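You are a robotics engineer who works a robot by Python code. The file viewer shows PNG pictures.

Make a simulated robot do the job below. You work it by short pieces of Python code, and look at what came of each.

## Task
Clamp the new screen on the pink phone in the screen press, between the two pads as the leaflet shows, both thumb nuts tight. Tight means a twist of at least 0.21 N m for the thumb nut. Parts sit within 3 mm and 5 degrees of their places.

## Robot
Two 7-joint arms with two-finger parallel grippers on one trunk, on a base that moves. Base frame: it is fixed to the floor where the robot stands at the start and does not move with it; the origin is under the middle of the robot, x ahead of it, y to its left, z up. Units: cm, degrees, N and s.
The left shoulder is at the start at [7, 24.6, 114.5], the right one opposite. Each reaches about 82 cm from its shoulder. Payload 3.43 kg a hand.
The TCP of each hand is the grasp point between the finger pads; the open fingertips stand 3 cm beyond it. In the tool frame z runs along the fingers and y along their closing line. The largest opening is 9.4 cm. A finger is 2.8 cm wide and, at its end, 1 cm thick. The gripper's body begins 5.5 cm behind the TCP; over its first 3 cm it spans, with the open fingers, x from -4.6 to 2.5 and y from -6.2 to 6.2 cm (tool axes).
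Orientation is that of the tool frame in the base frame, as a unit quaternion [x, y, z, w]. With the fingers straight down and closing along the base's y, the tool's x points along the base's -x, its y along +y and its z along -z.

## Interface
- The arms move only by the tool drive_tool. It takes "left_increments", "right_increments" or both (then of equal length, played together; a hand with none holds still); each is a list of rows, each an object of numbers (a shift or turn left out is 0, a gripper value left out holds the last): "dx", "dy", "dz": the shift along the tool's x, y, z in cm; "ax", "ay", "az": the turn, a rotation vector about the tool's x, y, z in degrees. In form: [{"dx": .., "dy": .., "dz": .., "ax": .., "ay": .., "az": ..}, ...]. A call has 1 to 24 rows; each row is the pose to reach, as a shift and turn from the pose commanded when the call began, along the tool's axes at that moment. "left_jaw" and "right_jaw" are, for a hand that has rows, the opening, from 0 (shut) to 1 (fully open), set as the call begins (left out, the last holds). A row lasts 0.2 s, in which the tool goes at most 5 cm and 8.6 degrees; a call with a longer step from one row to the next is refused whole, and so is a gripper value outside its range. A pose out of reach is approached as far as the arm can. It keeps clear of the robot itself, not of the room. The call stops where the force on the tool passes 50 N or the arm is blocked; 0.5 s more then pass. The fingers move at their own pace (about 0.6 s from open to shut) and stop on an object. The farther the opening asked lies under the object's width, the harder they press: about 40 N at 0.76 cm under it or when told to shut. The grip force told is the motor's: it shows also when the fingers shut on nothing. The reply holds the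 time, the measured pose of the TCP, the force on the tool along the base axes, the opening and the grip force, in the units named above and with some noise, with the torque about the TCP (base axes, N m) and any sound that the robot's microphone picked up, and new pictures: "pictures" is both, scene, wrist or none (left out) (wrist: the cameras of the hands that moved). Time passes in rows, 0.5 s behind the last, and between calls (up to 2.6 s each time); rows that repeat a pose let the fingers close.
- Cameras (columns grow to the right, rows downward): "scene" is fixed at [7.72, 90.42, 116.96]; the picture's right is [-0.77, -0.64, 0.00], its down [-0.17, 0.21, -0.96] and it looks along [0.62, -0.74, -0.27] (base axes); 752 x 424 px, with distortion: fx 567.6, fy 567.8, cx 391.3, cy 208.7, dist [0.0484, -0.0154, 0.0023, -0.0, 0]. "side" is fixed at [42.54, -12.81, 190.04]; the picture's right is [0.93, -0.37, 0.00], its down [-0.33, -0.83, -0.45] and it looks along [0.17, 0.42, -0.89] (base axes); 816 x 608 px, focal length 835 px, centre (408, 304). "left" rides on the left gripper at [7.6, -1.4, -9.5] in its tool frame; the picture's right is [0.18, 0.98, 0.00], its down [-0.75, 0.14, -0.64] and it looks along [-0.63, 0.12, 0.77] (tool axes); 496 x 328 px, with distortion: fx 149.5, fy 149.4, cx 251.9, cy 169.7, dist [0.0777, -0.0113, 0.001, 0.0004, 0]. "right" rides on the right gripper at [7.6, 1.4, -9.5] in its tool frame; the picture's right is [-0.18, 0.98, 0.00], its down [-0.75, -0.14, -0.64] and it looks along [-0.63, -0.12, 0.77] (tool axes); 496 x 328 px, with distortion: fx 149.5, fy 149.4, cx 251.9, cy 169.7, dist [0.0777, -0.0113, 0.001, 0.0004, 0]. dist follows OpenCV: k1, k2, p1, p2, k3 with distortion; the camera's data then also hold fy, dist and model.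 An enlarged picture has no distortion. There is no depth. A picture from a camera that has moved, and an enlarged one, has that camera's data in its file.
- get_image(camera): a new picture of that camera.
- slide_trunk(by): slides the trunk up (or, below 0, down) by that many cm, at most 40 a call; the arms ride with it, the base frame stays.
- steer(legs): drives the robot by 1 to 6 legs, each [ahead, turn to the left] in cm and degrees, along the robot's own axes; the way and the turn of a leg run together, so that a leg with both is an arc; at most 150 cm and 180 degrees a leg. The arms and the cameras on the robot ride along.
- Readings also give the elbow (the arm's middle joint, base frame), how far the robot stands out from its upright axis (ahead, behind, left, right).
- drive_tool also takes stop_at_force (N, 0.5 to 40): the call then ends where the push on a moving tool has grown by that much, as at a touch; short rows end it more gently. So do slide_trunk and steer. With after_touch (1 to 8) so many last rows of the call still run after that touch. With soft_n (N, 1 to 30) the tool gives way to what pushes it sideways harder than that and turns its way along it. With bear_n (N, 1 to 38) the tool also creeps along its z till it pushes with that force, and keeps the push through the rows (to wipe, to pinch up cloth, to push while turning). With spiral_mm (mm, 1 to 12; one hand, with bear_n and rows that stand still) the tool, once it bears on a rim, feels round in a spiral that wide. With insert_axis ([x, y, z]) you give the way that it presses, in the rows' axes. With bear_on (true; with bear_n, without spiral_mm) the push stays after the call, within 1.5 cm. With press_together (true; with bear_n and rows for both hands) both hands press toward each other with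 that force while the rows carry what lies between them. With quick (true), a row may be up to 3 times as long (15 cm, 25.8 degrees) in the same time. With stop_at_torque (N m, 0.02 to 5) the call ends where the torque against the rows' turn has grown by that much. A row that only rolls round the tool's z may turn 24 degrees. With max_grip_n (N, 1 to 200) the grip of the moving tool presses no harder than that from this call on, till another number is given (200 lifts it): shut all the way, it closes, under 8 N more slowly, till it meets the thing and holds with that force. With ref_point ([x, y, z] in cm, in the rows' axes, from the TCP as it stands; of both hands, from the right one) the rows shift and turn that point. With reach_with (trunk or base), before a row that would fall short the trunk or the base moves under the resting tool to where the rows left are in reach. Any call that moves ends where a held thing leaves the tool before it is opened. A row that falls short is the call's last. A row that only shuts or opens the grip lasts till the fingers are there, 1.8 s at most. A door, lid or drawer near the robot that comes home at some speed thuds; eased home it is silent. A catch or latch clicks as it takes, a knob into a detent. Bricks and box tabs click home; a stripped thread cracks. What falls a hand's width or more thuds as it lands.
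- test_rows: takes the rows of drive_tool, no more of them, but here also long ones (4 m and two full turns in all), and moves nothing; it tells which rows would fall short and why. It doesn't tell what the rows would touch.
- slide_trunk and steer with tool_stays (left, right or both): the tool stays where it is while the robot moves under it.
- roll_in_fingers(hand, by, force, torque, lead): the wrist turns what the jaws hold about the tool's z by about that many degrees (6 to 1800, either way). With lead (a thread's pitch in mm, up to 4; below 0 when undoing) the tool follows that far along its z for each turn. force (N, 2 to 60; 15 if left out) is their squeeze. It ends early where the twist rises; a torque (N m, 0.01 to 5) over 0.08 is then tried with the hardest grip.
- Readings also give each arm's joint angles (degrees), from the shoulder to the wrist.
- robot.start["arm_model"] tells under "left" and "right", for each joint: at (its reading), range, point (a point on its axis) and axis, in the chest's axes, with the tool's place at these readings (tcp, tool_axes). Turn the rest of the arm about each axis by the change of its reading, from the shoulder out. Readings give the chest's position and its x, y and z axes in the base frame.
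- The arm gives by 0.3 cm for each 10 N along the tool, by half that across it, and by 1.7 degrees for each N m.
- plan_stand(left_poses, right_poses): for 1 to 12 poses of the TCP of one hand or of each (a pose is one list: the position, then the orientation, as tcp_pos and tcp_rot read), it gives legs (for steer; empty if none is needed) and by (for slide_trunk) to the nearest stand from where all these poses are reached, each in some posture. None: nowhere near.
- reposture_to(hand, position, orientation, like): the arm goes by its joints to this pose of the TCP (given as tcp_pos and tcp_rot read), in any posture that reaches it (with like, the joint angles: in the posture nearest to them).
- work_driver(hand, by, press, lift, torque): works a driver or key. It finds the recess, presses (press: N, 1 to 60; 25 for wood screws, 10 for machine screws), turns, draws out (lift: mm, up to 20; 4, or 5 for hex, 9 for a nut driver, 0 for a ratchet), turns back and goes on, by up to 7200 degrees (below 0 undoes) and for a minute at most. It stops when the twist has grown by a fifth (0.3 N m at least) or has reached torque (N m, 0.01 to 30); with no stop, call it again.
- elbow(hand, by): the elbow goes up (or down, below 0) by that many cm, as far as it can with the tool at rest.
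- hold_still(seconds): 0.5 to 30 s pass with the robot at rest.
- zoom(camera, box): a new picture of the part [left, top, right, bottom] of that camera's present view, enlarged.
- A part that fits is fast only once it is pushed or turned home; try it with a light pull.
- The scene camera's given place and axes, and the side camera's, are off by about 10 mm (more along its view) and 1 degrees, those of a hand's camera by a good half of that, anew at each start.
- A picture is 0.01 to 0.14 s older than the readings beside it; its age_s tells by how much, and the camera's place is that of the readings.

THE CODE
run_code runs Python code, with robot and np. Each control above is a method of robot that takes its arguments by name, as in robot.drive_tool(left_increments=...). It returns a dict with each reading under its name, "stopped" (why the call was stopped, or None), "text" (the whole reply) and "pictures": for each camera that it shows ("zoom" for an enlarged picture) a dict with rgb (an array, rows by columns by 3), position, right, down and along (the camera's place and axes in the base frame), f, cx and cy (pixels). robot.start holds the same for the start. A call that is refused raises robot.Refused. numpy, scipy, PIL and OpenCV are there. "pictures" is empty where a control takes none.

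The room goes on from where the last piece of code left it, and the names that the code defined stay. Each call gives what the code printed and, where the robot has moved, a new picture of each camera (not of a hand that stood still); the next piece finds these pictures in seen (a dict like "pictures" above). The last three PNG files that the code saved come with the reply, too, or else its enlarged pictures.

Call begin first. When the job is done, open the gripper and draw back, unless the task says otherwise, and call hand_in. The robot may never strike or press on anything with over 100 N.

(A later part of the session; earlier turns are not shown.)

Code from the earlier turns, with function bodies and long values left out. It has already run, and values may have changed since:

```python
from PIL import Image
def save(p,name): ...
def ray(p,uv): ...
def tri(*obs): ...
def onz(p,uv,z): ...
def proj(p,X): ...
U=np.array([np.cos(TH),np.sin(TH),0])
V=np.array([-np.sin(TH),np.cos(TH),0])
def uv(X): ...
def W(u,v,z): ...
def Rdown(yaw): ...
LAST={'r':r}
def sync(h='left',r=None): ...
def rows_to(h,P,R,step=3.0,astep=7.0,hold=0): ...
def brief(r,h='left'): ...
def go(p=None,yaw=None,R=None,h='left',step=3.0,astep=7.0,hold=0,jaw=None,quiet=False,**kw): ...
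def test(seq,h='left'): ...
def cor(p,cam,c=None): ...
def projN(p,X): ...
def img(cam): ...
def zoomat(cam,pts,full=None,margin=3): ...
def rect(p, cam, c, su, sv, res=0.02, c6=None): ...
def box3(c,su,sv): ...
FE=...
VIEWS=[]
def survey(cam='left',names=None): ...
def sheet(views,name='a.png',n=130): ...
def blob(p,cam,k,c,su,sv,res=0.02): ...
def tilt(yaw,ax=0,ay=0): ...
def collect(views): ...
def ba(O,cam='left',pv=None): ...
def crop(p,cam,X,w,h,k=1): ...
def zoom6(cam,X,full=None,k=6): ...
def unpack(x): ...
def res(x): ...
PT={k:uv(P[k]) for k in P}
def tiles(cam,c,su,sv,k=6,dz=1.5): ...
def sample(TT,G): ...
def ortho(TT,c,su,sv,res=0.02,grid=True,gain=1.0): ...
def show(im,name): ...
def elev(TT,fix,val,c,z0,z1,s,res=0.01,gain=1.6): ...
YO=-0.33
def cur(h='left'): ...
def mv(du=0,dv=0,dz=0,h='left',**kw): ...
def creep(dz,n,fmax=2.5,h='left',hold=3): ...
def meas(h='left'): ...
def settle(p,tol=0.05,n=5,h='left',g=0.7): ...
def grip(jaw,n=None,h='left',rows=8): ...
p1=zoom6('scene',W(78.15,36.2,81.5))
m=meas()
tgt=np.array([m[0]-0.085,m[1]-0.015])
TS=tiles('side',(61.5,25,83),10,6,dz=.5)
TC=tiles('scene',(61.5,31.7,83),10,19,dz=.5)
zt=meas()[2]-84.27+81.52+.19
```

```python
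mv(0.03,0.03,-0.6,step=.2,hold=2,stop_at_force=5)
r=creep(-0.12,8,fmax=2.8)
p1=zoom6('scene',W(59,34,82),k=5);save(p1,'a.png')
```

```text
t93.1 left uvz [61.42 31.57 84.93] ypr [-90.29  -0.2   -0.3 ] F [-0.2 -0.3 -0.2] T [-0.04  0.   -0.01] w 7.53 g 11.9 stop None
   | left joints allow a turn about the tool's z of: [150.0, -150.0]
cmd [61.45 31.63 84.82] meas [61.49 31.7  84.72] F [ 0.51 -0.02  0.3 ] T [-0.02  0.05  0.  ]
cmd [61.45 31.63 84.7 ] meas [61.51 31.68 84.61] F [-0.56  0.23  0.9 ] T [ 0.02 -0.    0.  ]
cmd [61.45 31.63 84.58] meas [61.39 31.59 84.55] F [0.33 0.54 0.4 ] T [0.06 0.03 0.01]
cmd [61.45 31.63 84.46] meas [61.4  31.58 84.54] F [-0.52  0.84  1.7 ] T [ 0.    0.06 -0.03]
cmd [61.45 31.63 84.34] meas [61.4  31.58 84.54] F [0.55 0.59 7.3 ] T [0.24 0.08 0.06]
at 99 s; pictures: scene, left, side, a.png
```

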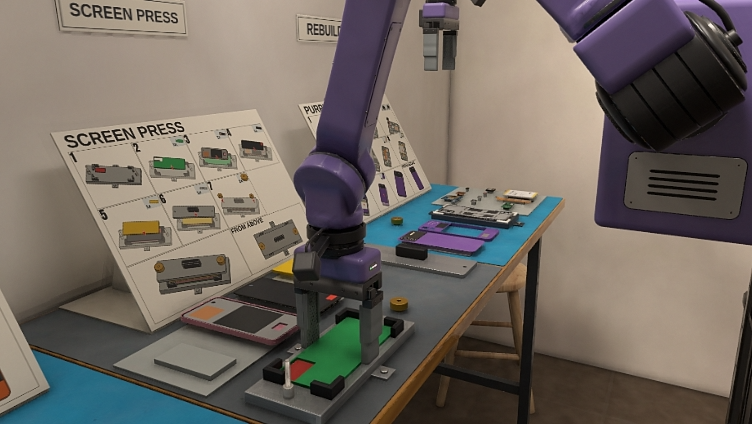

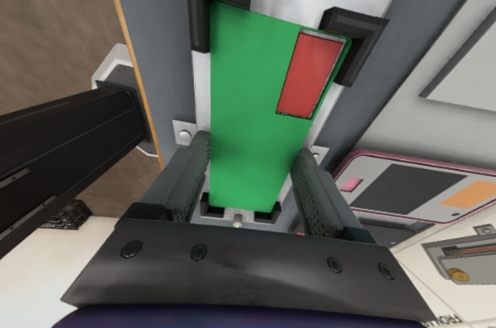

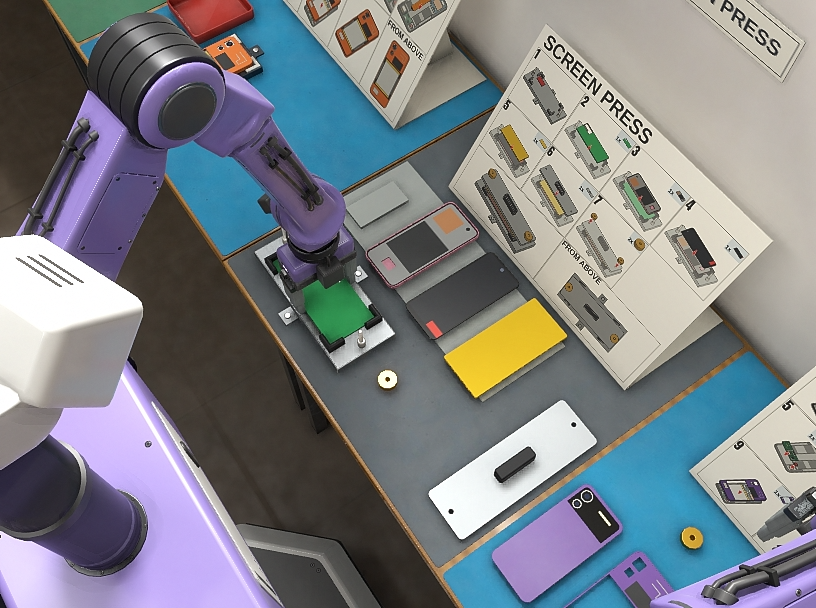

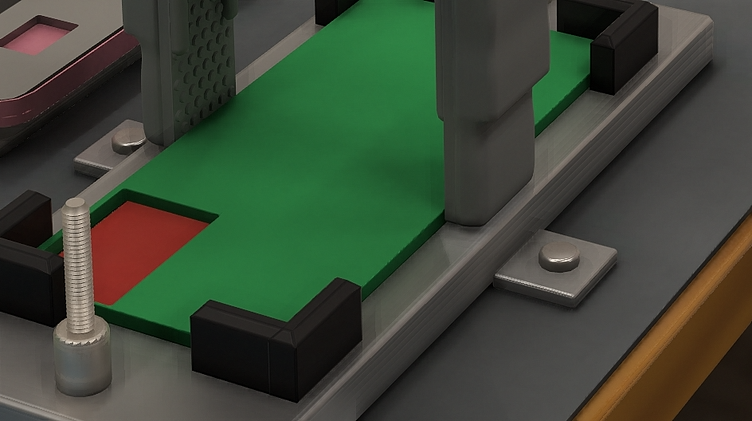

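```python
mv(dz=0.14,hold=1,quiet=True)
grip(0.9,rows=4)
mv(dz=7,step=1.5,quiet=True)
go((70,31,92),-135,quiet=True)
go((78.13,29.8,90),-180+YO,jaw=0.92,quiet=True)
go((78.13,29.8,86),hold=2)
TS=tiles('side',(61.5,25,82),10,6,dz=.5);TC=tiles('scene',(61.5,31.7,82),10,19,dz=.5)
zt=81.85
show(np.hstack([ortho(TS,(61.5,25,zt),10,6,.0125,gain=1.5),ortho(TC,(61.5,25,zt),10,6,.0125,gain=1.8),ortho(TC,(61.5,38.5,zt),10,6,.0125,gain=1.8)]),'a.png')
```

```text
t100.8 left uvz [61.42 31.59 84.53] ypr [-90.29  -0.13  -0.39] F [0. 0. 0.] T [-0.01  0.02  0.  ] w 8.45 g 0.1 stop None
   | left joints allow a turn about the tool's z of: [150.0, -160.0]
t107.2 left uvz [78.22 29.8  85.86] ypr [-179.99   -0.1     0.13] F [ 0.  -0.2 -0.3] T [0.   0.01 0.01] w 8.63 g 0.1 stop None
   | left joints allow a turn about the tool's z of: [50.0, -280.0]
at 107 s; pictures: scene, left, side, a.png
```

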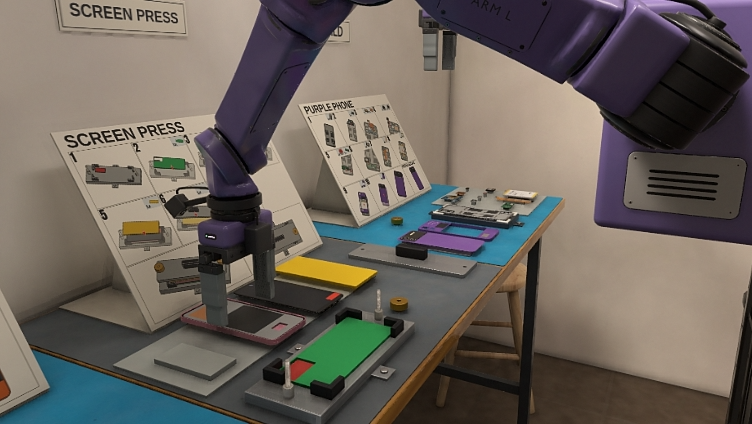

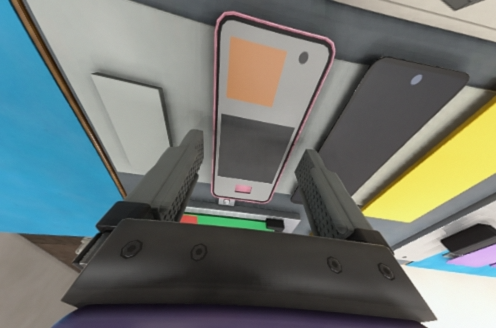

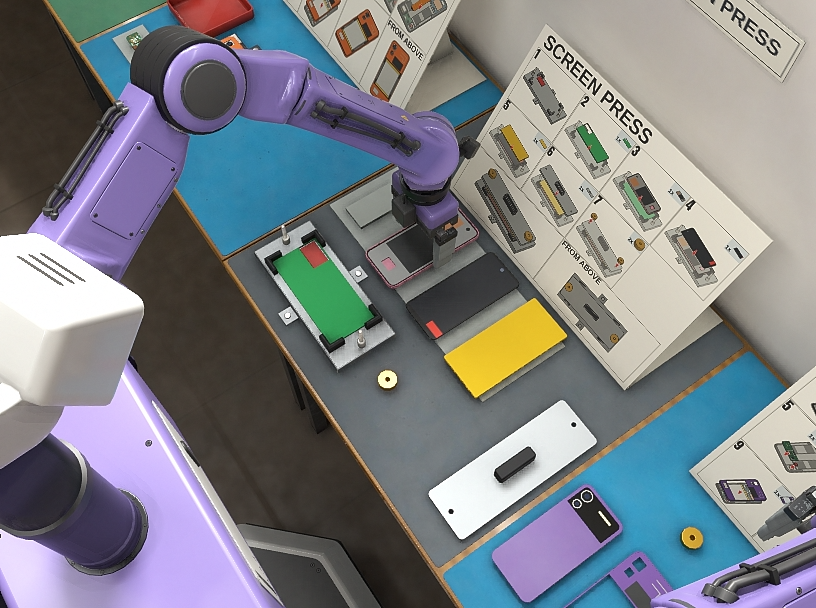

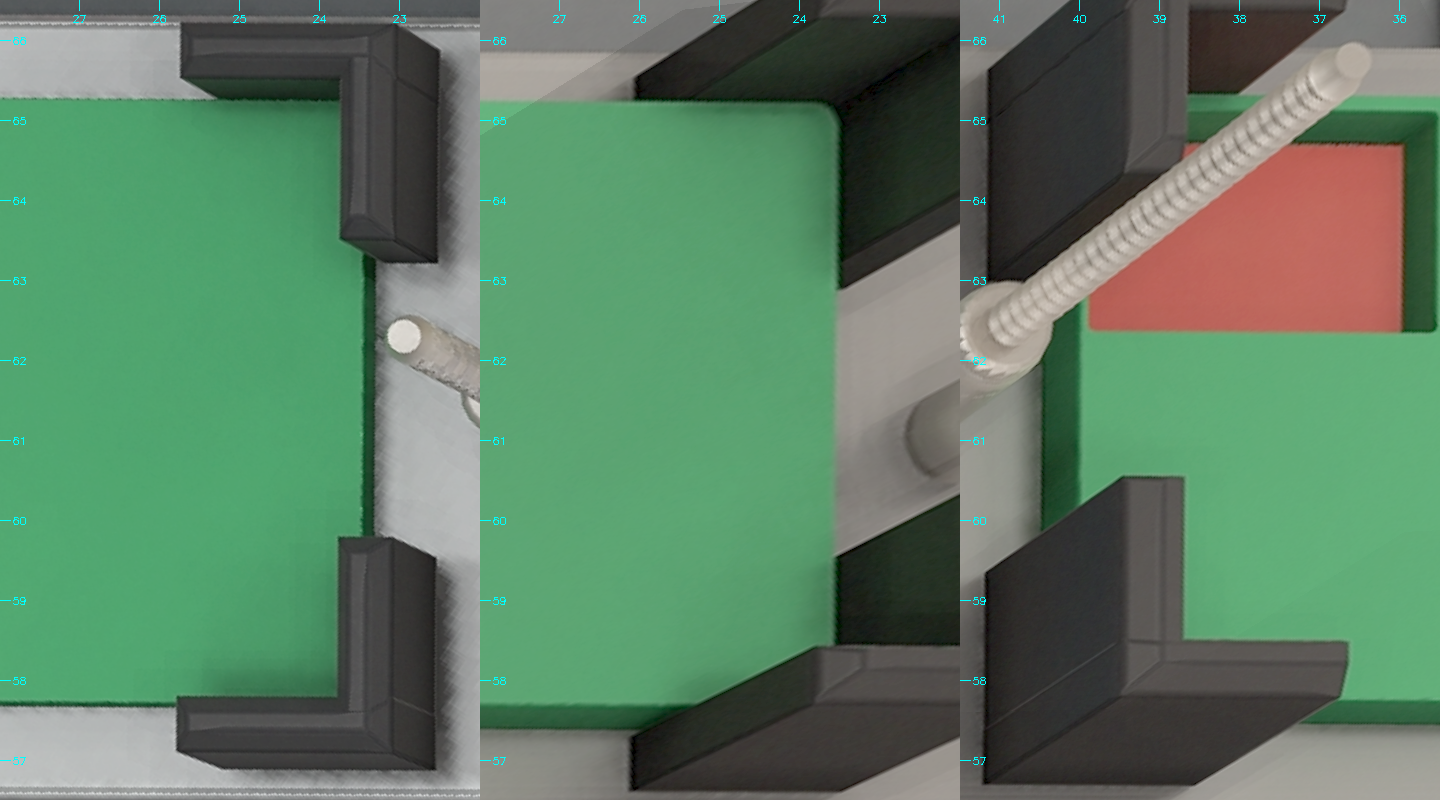

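```python
go((78.13,29.8,84.4),step=.6,hold=2,stop_at_force=6)
settle((78.13,29.8,84.36),tol=.06,n=3)
grip(0,22); zg=meas()[2]
p1=zoom6('scene',W(78.15,32,81.5),k=5);save(p1,'a.png')
mv(dz=1.5,step=.5,hold=1)
mv(dz=5.5,step=1.5,hold=2)
```

```text
t108.7 left uvz [78.06 29.69 84.28] ypr [-179.99   -0.1     0.13] F [ 0.   0.8 -0.2] T [-0.01  0.03  0.  ] w 8.63 g 0.1 stop None
   | left joints allow a turn about the tool's z of: [50.0, -290.0]
settled cmd [78.11 29.83 84.54] meas [78.02 29.76 84.47] 2
t113.3 left uvz [78.05 29.78 84.49] ypr [179.77  -0.34   0.04] F [-0.1 -0.1 -0.7] T [ 0.02  0.01 -0.01] w 7.57 g 20.2 stop None
   | left joints allow a turn about the tool's z of: [50.0, -290.0]
t114.4 left uvz [78.19 29.95 85.94] ypr [179.77  -0.23   0.03] F [ 0.   0.3 -0.9] T [-0.02 -0.03  0.  ] w 7.57 g 19.7 stop None
   | left joints allow a turn about the tool's z of: [50.0, -280.0]
t115.7 left uvz [78.07 29.89 91.44] ypr [179.77  -0.23   0.03] F [-0.2  0.5 -1.1] T [ 0.   -0.03 -0.01] w 7.57 g 19.8 stop None
   | left joints allow a turn about the tool's z of: [50.0, -250.0]
at 116 s; pictures: scene, left, side, a.png
```

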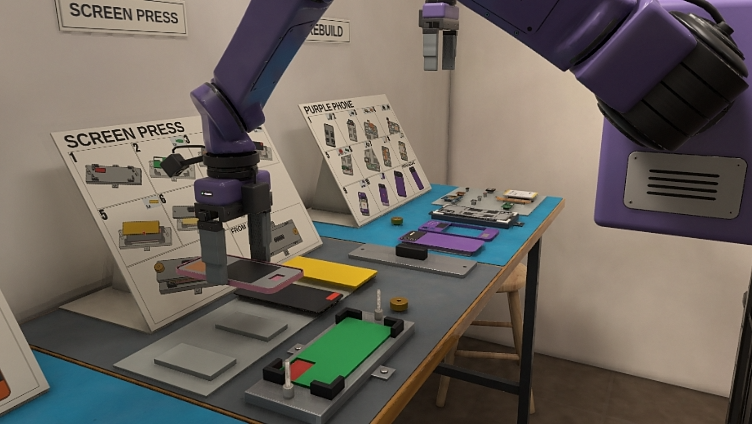

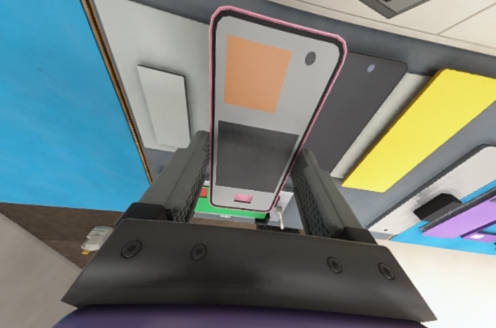

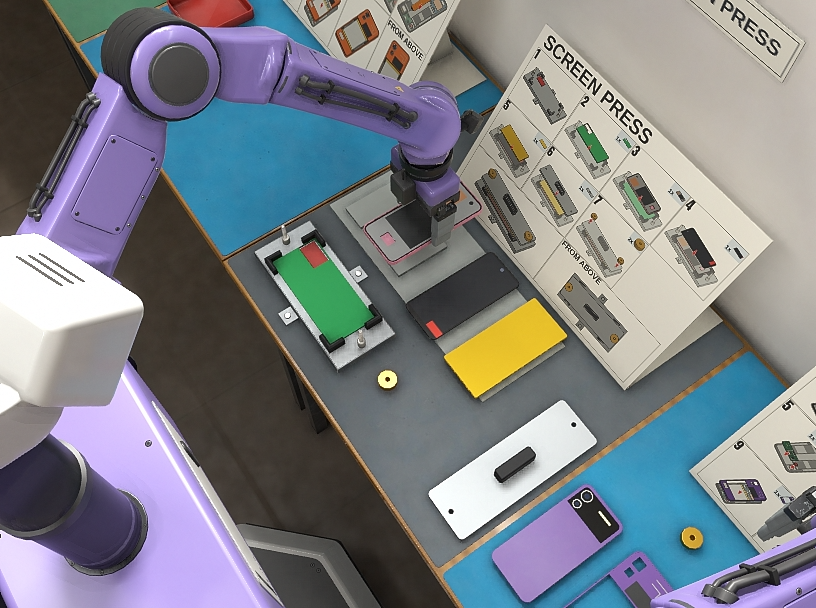

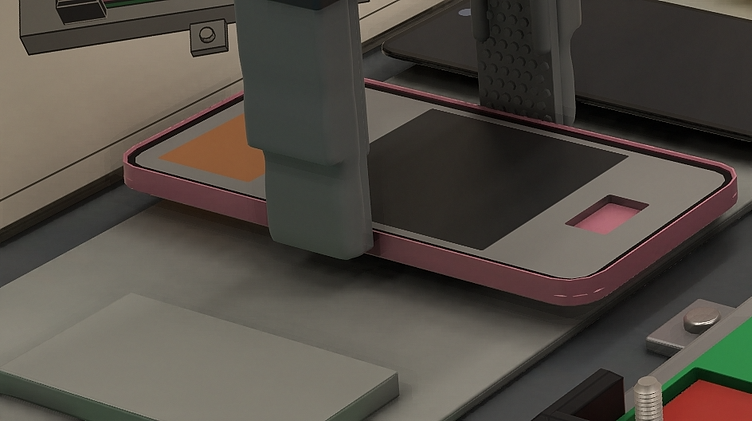

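```python
go((70,31,91.5),-135,step=2,astep=5,quiet=True)
go((61.45,31.56,91),-90+YO,step=2,astep=5,hold=1)
go((61.45,31.56,86.9),step=1,hold=3)
def check(zt,name='a.png'):
    global TS,TC
    TS=tiles('side',(61.5,25,zt),10,6,dz=.5);TC=tiles('scene',(61.5,31.7,zt),10,19,dz=.5)
    print('plane',zt,'meas',meas())
    show(np.hstack([ortho(TS,(61.5,25,zt),10,6,.0125,gain=1.5),ortho(TC,(61.5,25,zt),10,6,.0125,gain=1.8),ortho(TC,(61.5,38.5,zt),10,6,.0125,gain=1.8)]),name)
check(meas()[2]-zg+81.9+.1)
```

```text
t121.0 left uvz [61.42 31.62 90.9 ] ypr [-90.29   0.     0.  ] F [ 0.1  0.4 -2.1] T [ 0.02 -0.02 -0.02] w 7.57 g 20.3 stop None
   | left joints allow a turn about the tool's z of: [150.0, -120.0]
t122.8 left uvz [61.43 31.52 86.77] ypr [-90.45   0.     0.  ] F [ 0.1  0.9 -2.3] T [-0.02  0.01  0.01] w 7.57 g 20.3 stop None
   | left joints allow a turn about the tool's z of: [150.0, -140.0]
plane 84.28 meas [61.43 31.52 86.77]
at 123 s; pictures: scene, left, side, a.png
```

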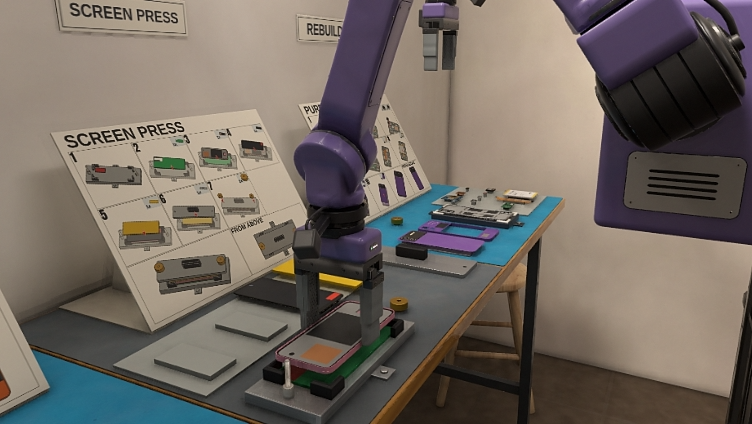

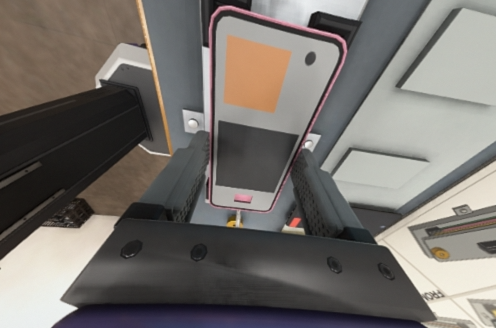

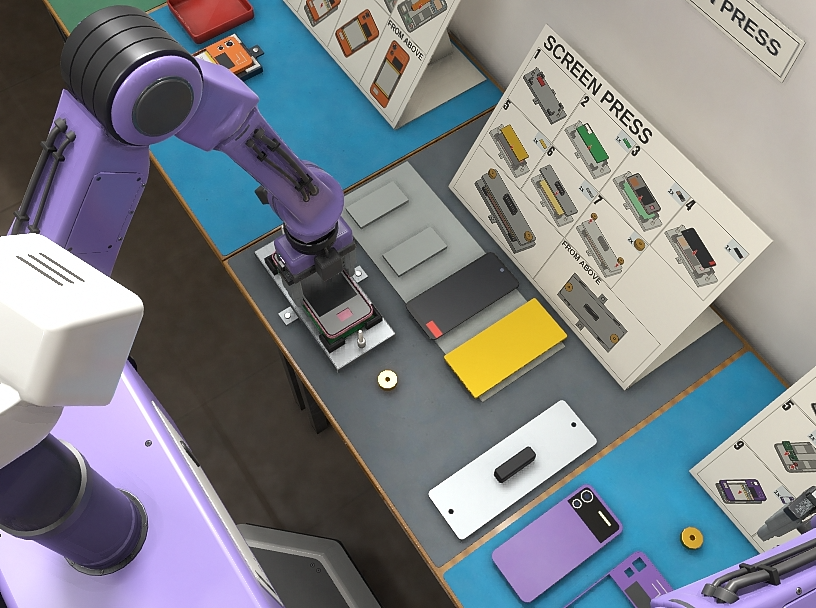

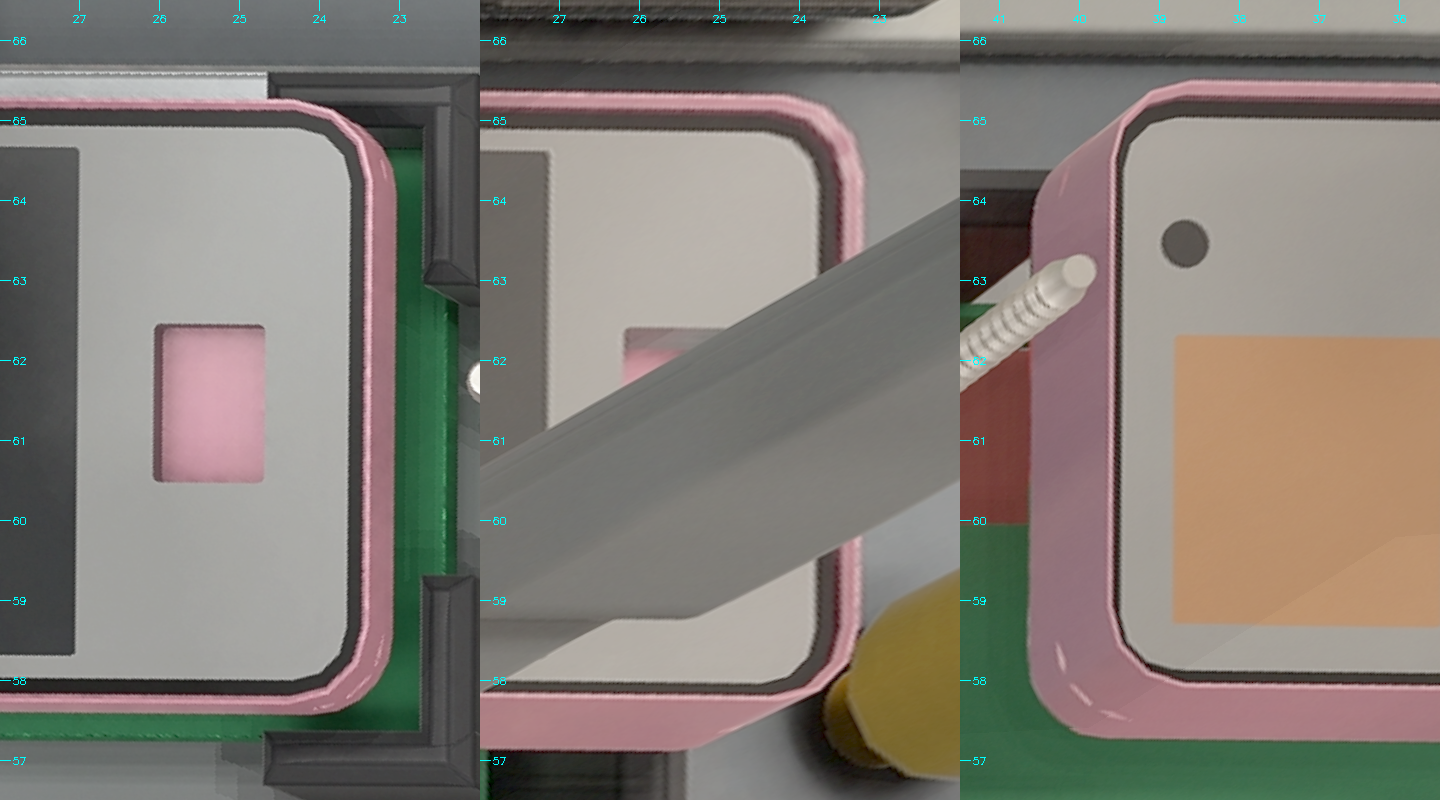

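```python
mv(-0.01,0.11,-0.3,hold=2)
r=creep(-0.15,6,fmax=2.8)
check(meas()[2]-zg+81.9+.15)
```

```text
t123.5 left uvz [61.5  31.7  86.59] ypr [-90.45   0.     0.  ] F [-0.2 -0.3 -1.9] T [-0.01  0.02 -0.01] w 7.57 g 20.2 stop None
   | left joints allow a turn about the tool's z of: [150.0, -140.0]
cmd [61.44 31.67 86.45] meas [61.54 31.71 86.44] F [ 0.16  0.68 -0.8 ] T [ 0.02 -0.   -0.02]
cmd [61.44 31.67 86.3 ] meas [61.49 31.76 86.3 ] F [ 0.73  0.03 -0.3 ] T [0.02 0.01 0.05]
cmd [61.44 31.67 86.15] meas [61.59 31.65 86.13] F [-0.25  0.68 -0.3 ] T [-0.02 -0.01  0.02]
cmd [61.44 31.67 86.  ] meas [61.45 31.65 85.96] F [-0.46  0.21 -0.3 ] T [ 0.01 -0.02  0.05]
cmd [61.44 31.67 85.85] meas [61.57 31.58 85.87] F [-0.28  0.58 -0.3 ] T [0.01 0.06 0.08]
cmd [61.44 31.67 85.7 ] meas [61.53 31.65 85.56] F [-0.88  0.62  0.1 ] T [0.04 0.02 0.07]
plane 83.12000000000002 meas [61.53 31.65 85.56]
at 130 s; pictures: scene, left, side, a.png
```

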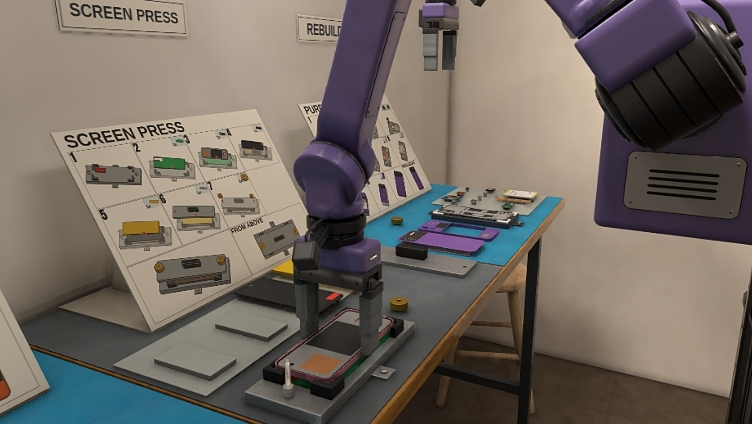

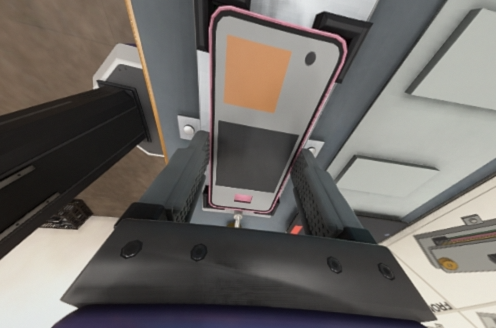

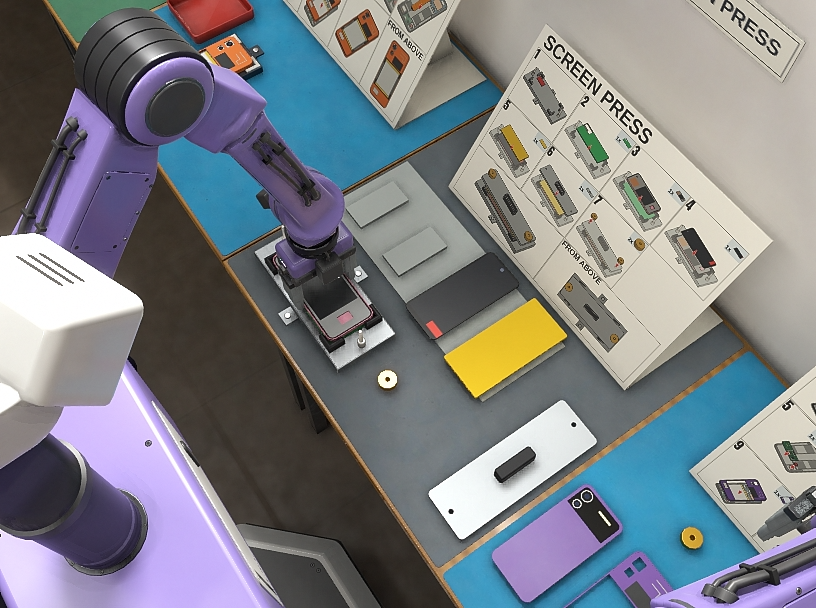

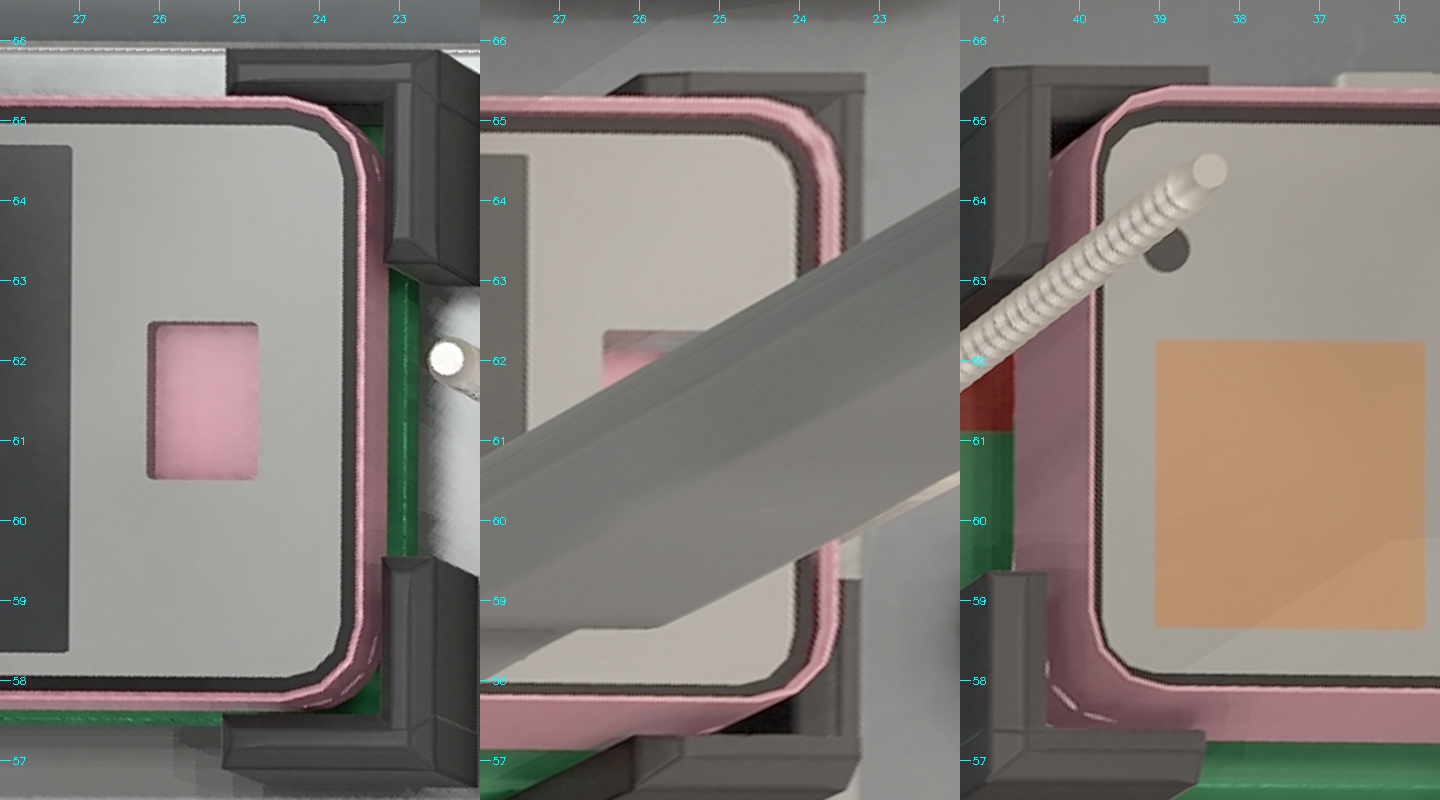

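```python
mv(-0.04,0,-0.1,hold=1,quiet=True)
r=creep(-0.12,8,fmax=4)
p1=zoom6('scene',W(59,34,82),k=5);save(p1,'a.png')
```

```text
cmd [61.4  31.67 85.48] meas [61.43 31.73 85.46] F [ 0.16 -0.65  0.7 ] T [-0.01  0.02  0.  ]
cmd [61.4  31.67 85.36] meas [61.56 31.69 85.39] F [-1.62 -1.67  0.7 ] T [ 0.02 -0.    0.01]
cmd [61.4  31.67 85.24] meas [61.45 31.69 85.06] F [-0.11 -0.9   0.  ] T [0.03 0.01 0.02]
cmd [61.4  31.67 85.12] meas [61.45 31.69 85.03] F [-1.09 -0.26  0.7 ] T [-0.06  0.   -0.02]
cmd [61.4  31.67 85.  ] meas [61.44 31.71 85.01] F [-0.66 -2.82  4.6 ] T [-0.38 -0.02 -0.01]
at 136 s; pictures: scene, left, side, a.png
```

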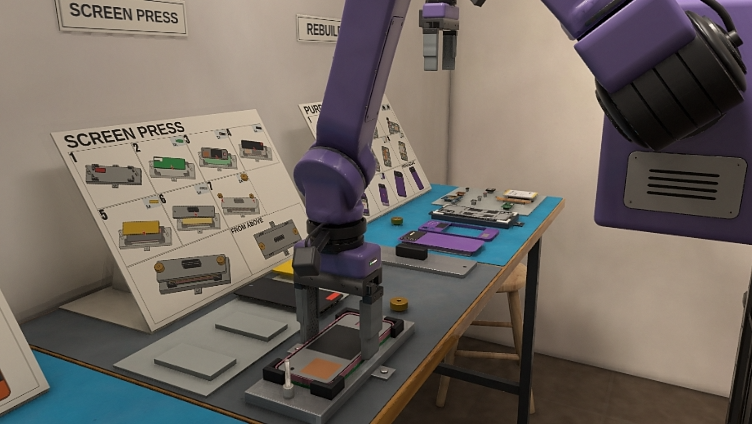

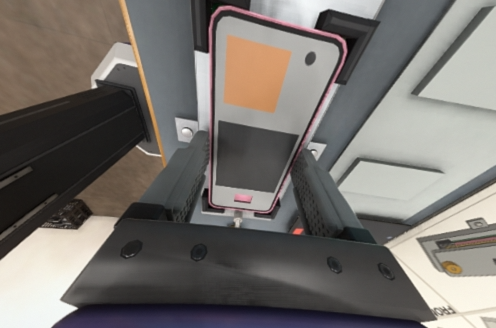

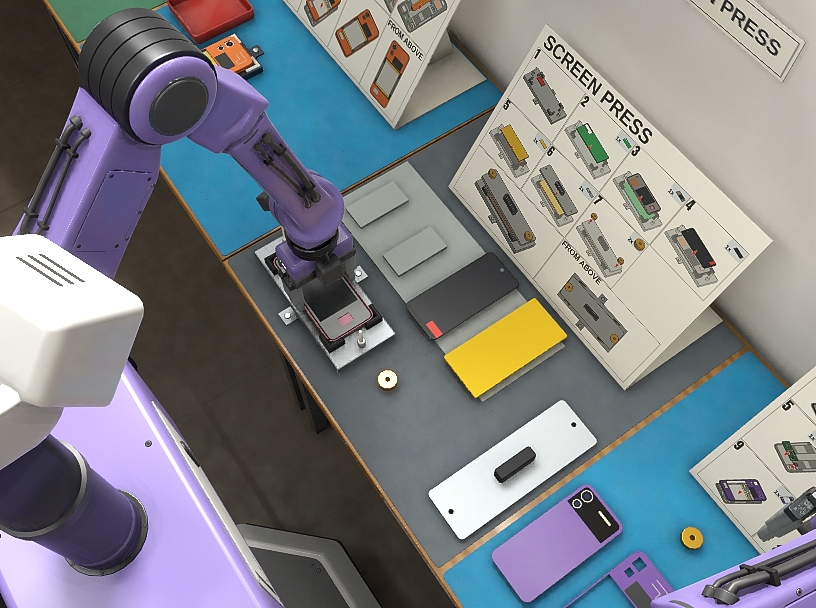

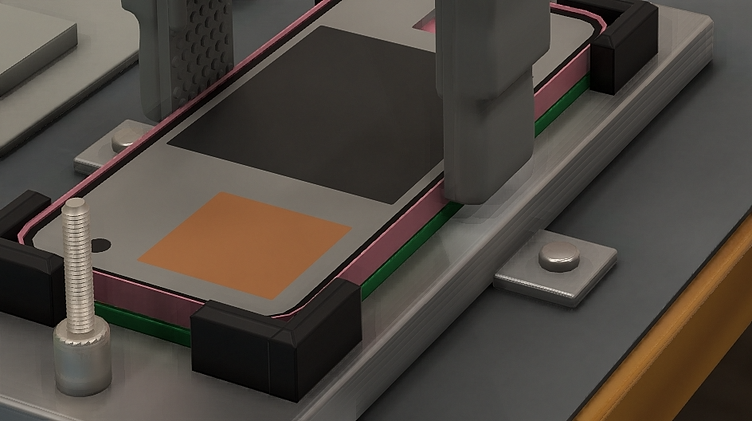

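```python
mv(dz=0.04,hold=1,quiet=True)
grip(0.9,rows=4)
mv(dz=6.5,step=1.5,quiet=True)
go((70,24,92),-135,quiet=True)
go((78.06,19.54,90),-180+YO,jaw=0.88,quiet=True)
go((78.06,19.54,86),hold=2)
check(82.6)
PH_S,PH_C=TS,TC
p1=zoom6('scene',W(59,34,82),k=5);save(p1,'b.png')
```

```text
t138.2 left uvz [61.44 31.65 85.08] ypr [-90.29  -0.23   0.11] F [ 0.2 -0.5  0. ] T [0.01 0.03 0.04] w 8.46 g 0.1 stop None
   | left joints allow a turn about the tool's z of: [150.0, -160.0]
t144.8 left uvz [78.   19.58 85.92] ypr [179.77   0.13   0.1 ] F [ 0.2  0.  -0.4] T [-0.04 -0.06  0.  ] w 8.28 g 0.1 stop None
   | left joints allow a turn about the tool's z of: [60.0, -180.0]
plane 82.6 meas [78.   19.58 85.92]
at 145 s; pictures: scene, left, side, a.png, b.png
```

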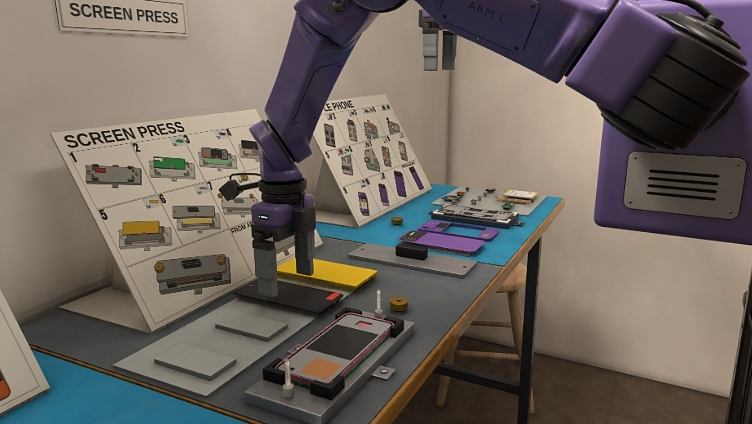

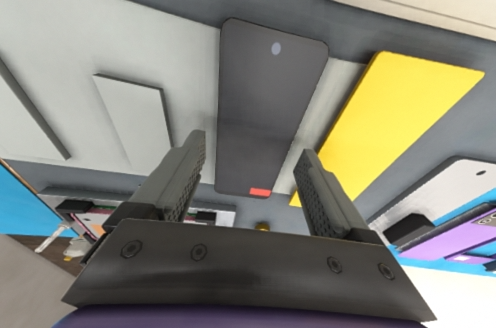

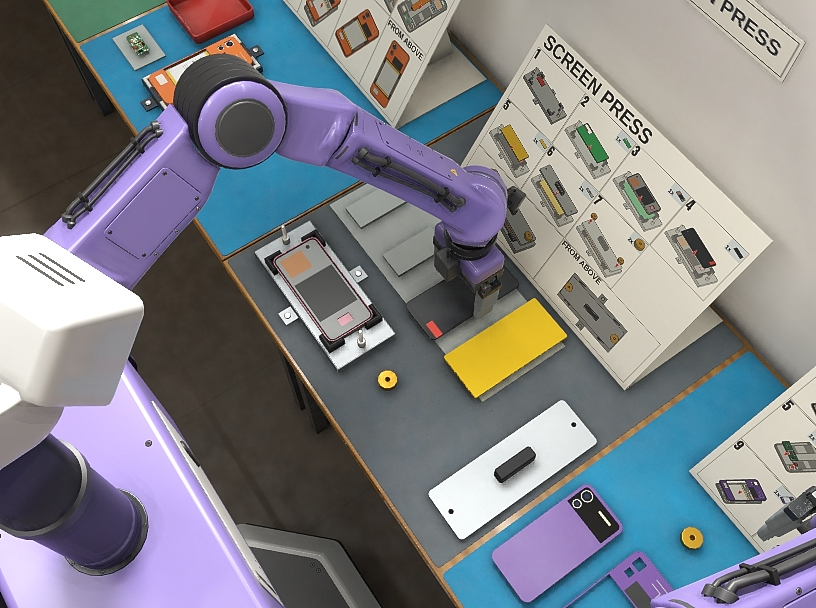

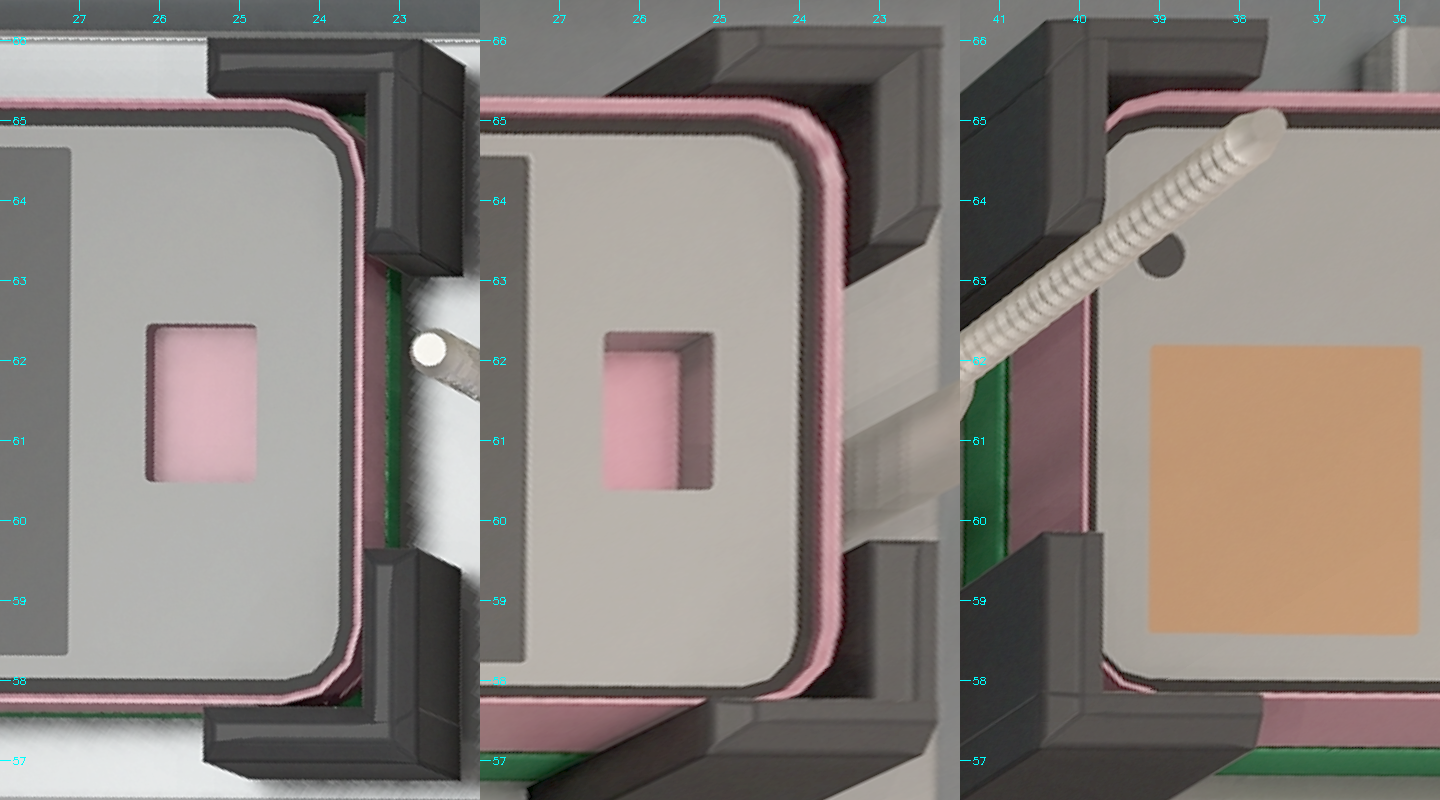

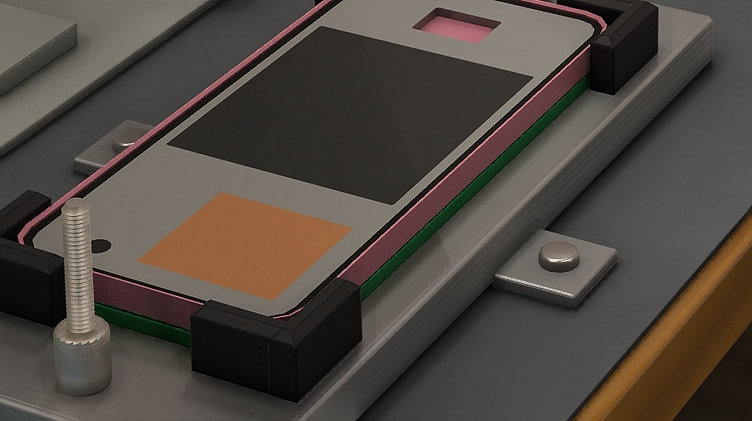

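```python
go((78.08,19.54,84.45),step=.6,hold=3,jaw=0.82,stop_at_force=6)
def fingers(name='a.png'):
    global f1,f2,f3
    m=meas();w=LAST['r']['left_gripper_width']
    a=W(m[0],m[1]+w/2,81.3);b=W(m[0],m[1]-w/2,81.3)
    full=img('scene');zz=zoom6('scene',(a+b)/2,full)
    f1=crop(zz,'scene',a,600,400,3);f2=crop(zz,'scene',b,600,400,3)
    Image.fromarray((255*(np.hstack([f1['rgb'],f2['rgb']])/255.)**.55).astype('uint8')).save(name)
fingers()
z=robot.zoom(camera='left',box=[170,110,340,190]);save(z['pictures']['zoom'],'b.png')
```

```text
t146.1 left uvz [78.01 19.58 84.37] ypr [179.77   0.13   0.1 ] F [-1.1  0.3 -0.5] T [0.01 0.02 0.03] w 7.66 g 0.0 stop None
   | left joints allow a turn about the tool's z of: [60.0, -180.0]
at 146 s; pictures: scene, left, side, a.png, b.png
```

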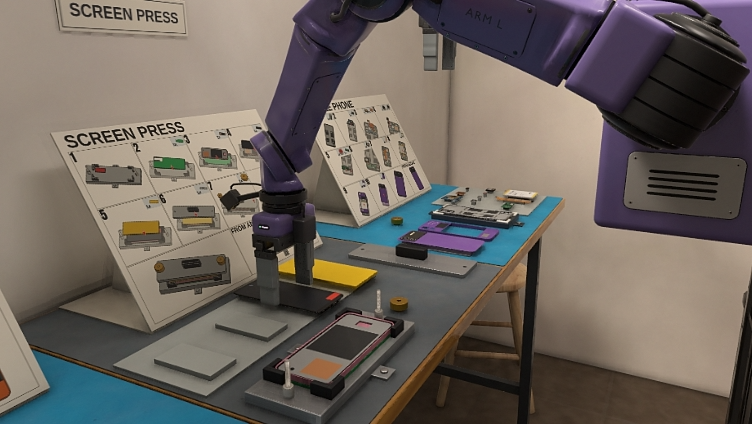

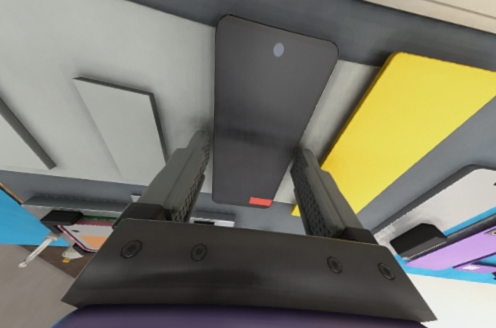

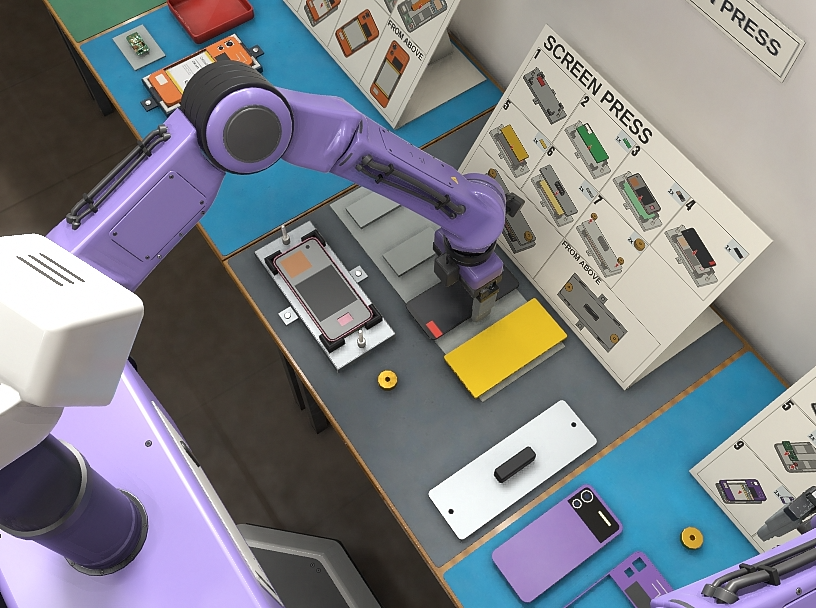

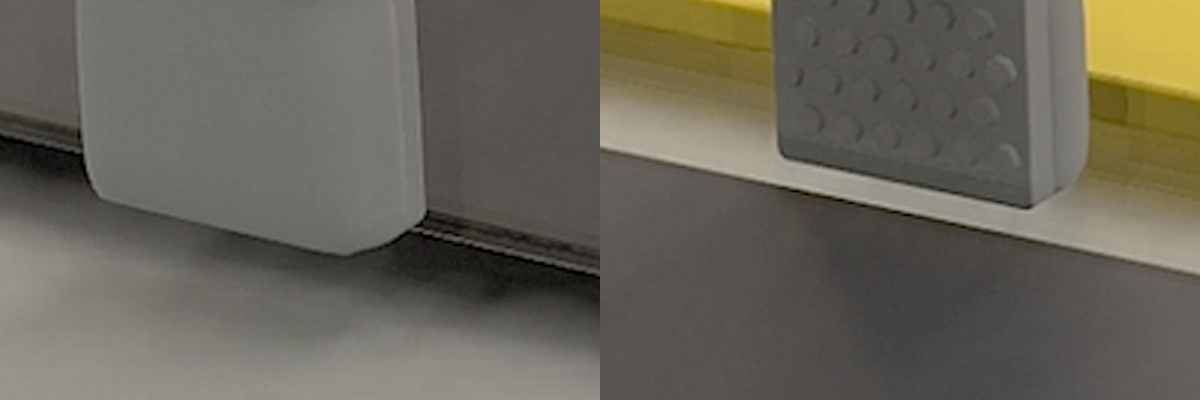

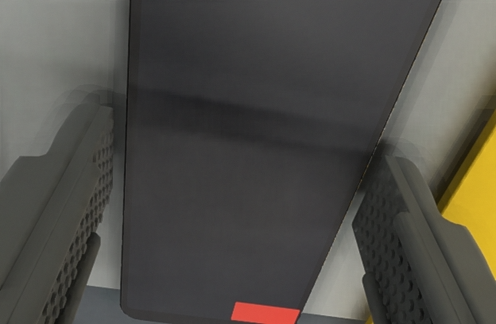

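```python
def onv(p,q,v):
    o,d=ray(p,q);return uv(o+d*(v-o@V)/(d@V))
def onu(p,q,u):
    o,d=ray(p,q);return uv(o+d*(u-o@U)/(d@U))
m=meas();w=7.66+.12
print(onv(cor(f1,'scene'),(426,219),m[1]+w/2),onv(cor(f2,'scene'),(430,208),m[1]-w/2),onv(cor(f2,'scene'),(180,157),m[1]-w/2))
print('screen edges',onz(cor(f1,'scene'),(550,240),81.32)@V,onz(cor(f2,'scene'),(550,260),81.32)@V)
zz=zoom6('side',W(78,17,81.3));g1=crop(zz,'side',W(78,15.6,81.3),600,500,3);save(g1,'a.png')
```

```text
[76.7  23.47 81.43] [76.68 15.69 81.47] [79.37 15.69 81.47]
screen edges 23.157014788520026 15.905385614222437
at 146 s; pictures: a.png
```

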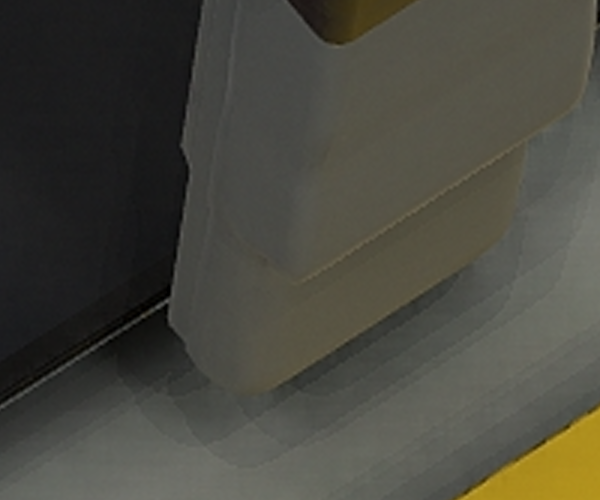

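```python
X,e=tri((cor(g1,'side'),(170,325)),(cor(f2,'scene'),(430,208)));print(uv(X),e)
print(LAST['r']['left_tcp_pos'], robot.hold_still(seconds=.5)['left_tcp_pos'])
# the screen's features in the wrist camera
d=survey('left',['label','scam']);del VIEWS[-1]
for k,p in d['z'].items():
    b=blob(p,'left',k,*FE[k],0.01)
    if b: print(k,uv(b[0]),b[1],FE[k][0],PT[k]);d[k]=b
if 'label' in d and 'scam' in d:
    for z in (81.1,81.32,81.5):
        a=uv(onz(cor(d['z']['label'],'left'),d['label'][2],z));b=uv(onz(cor(d['z']['scam'],'left'),d['scam'][2],z));print(z,a,b,np.linalg.norm(a-b),np.linalg.norm(PT['label']-PT['scam']))
```

```text
[76.69 15.65 81.45] [0.02, 0.02]
[71.48, 36.88, 84.37] [71.48, 36.87, 84.37]
label [71.19 17.2  81.27] [2.66 1.17] [71.31 17.35 81.27] [71.32 17.39 81.32]
scam [85.33 19.35 81.42] [0.59 0.59] [85.22 19.48 81.42] [85.27 19.49 81.32]
81.1 [70.98 17.14 81.1 ] [85.33 19.3  81.1 ] 14.51146790386478 14.111425171474938
81.32 [71.25 17.22 81.32] [85.33 19.33 81.32] 14.238793101741075 14.111425171474938
81.5 [71.47 17.27 81.5 ] [85.33 19.36 81.5 ] 14.015695536367145 14.111425171474938
at 147 s; pictures: scene, side, 410_zoom.png, 411_zoom.png
```

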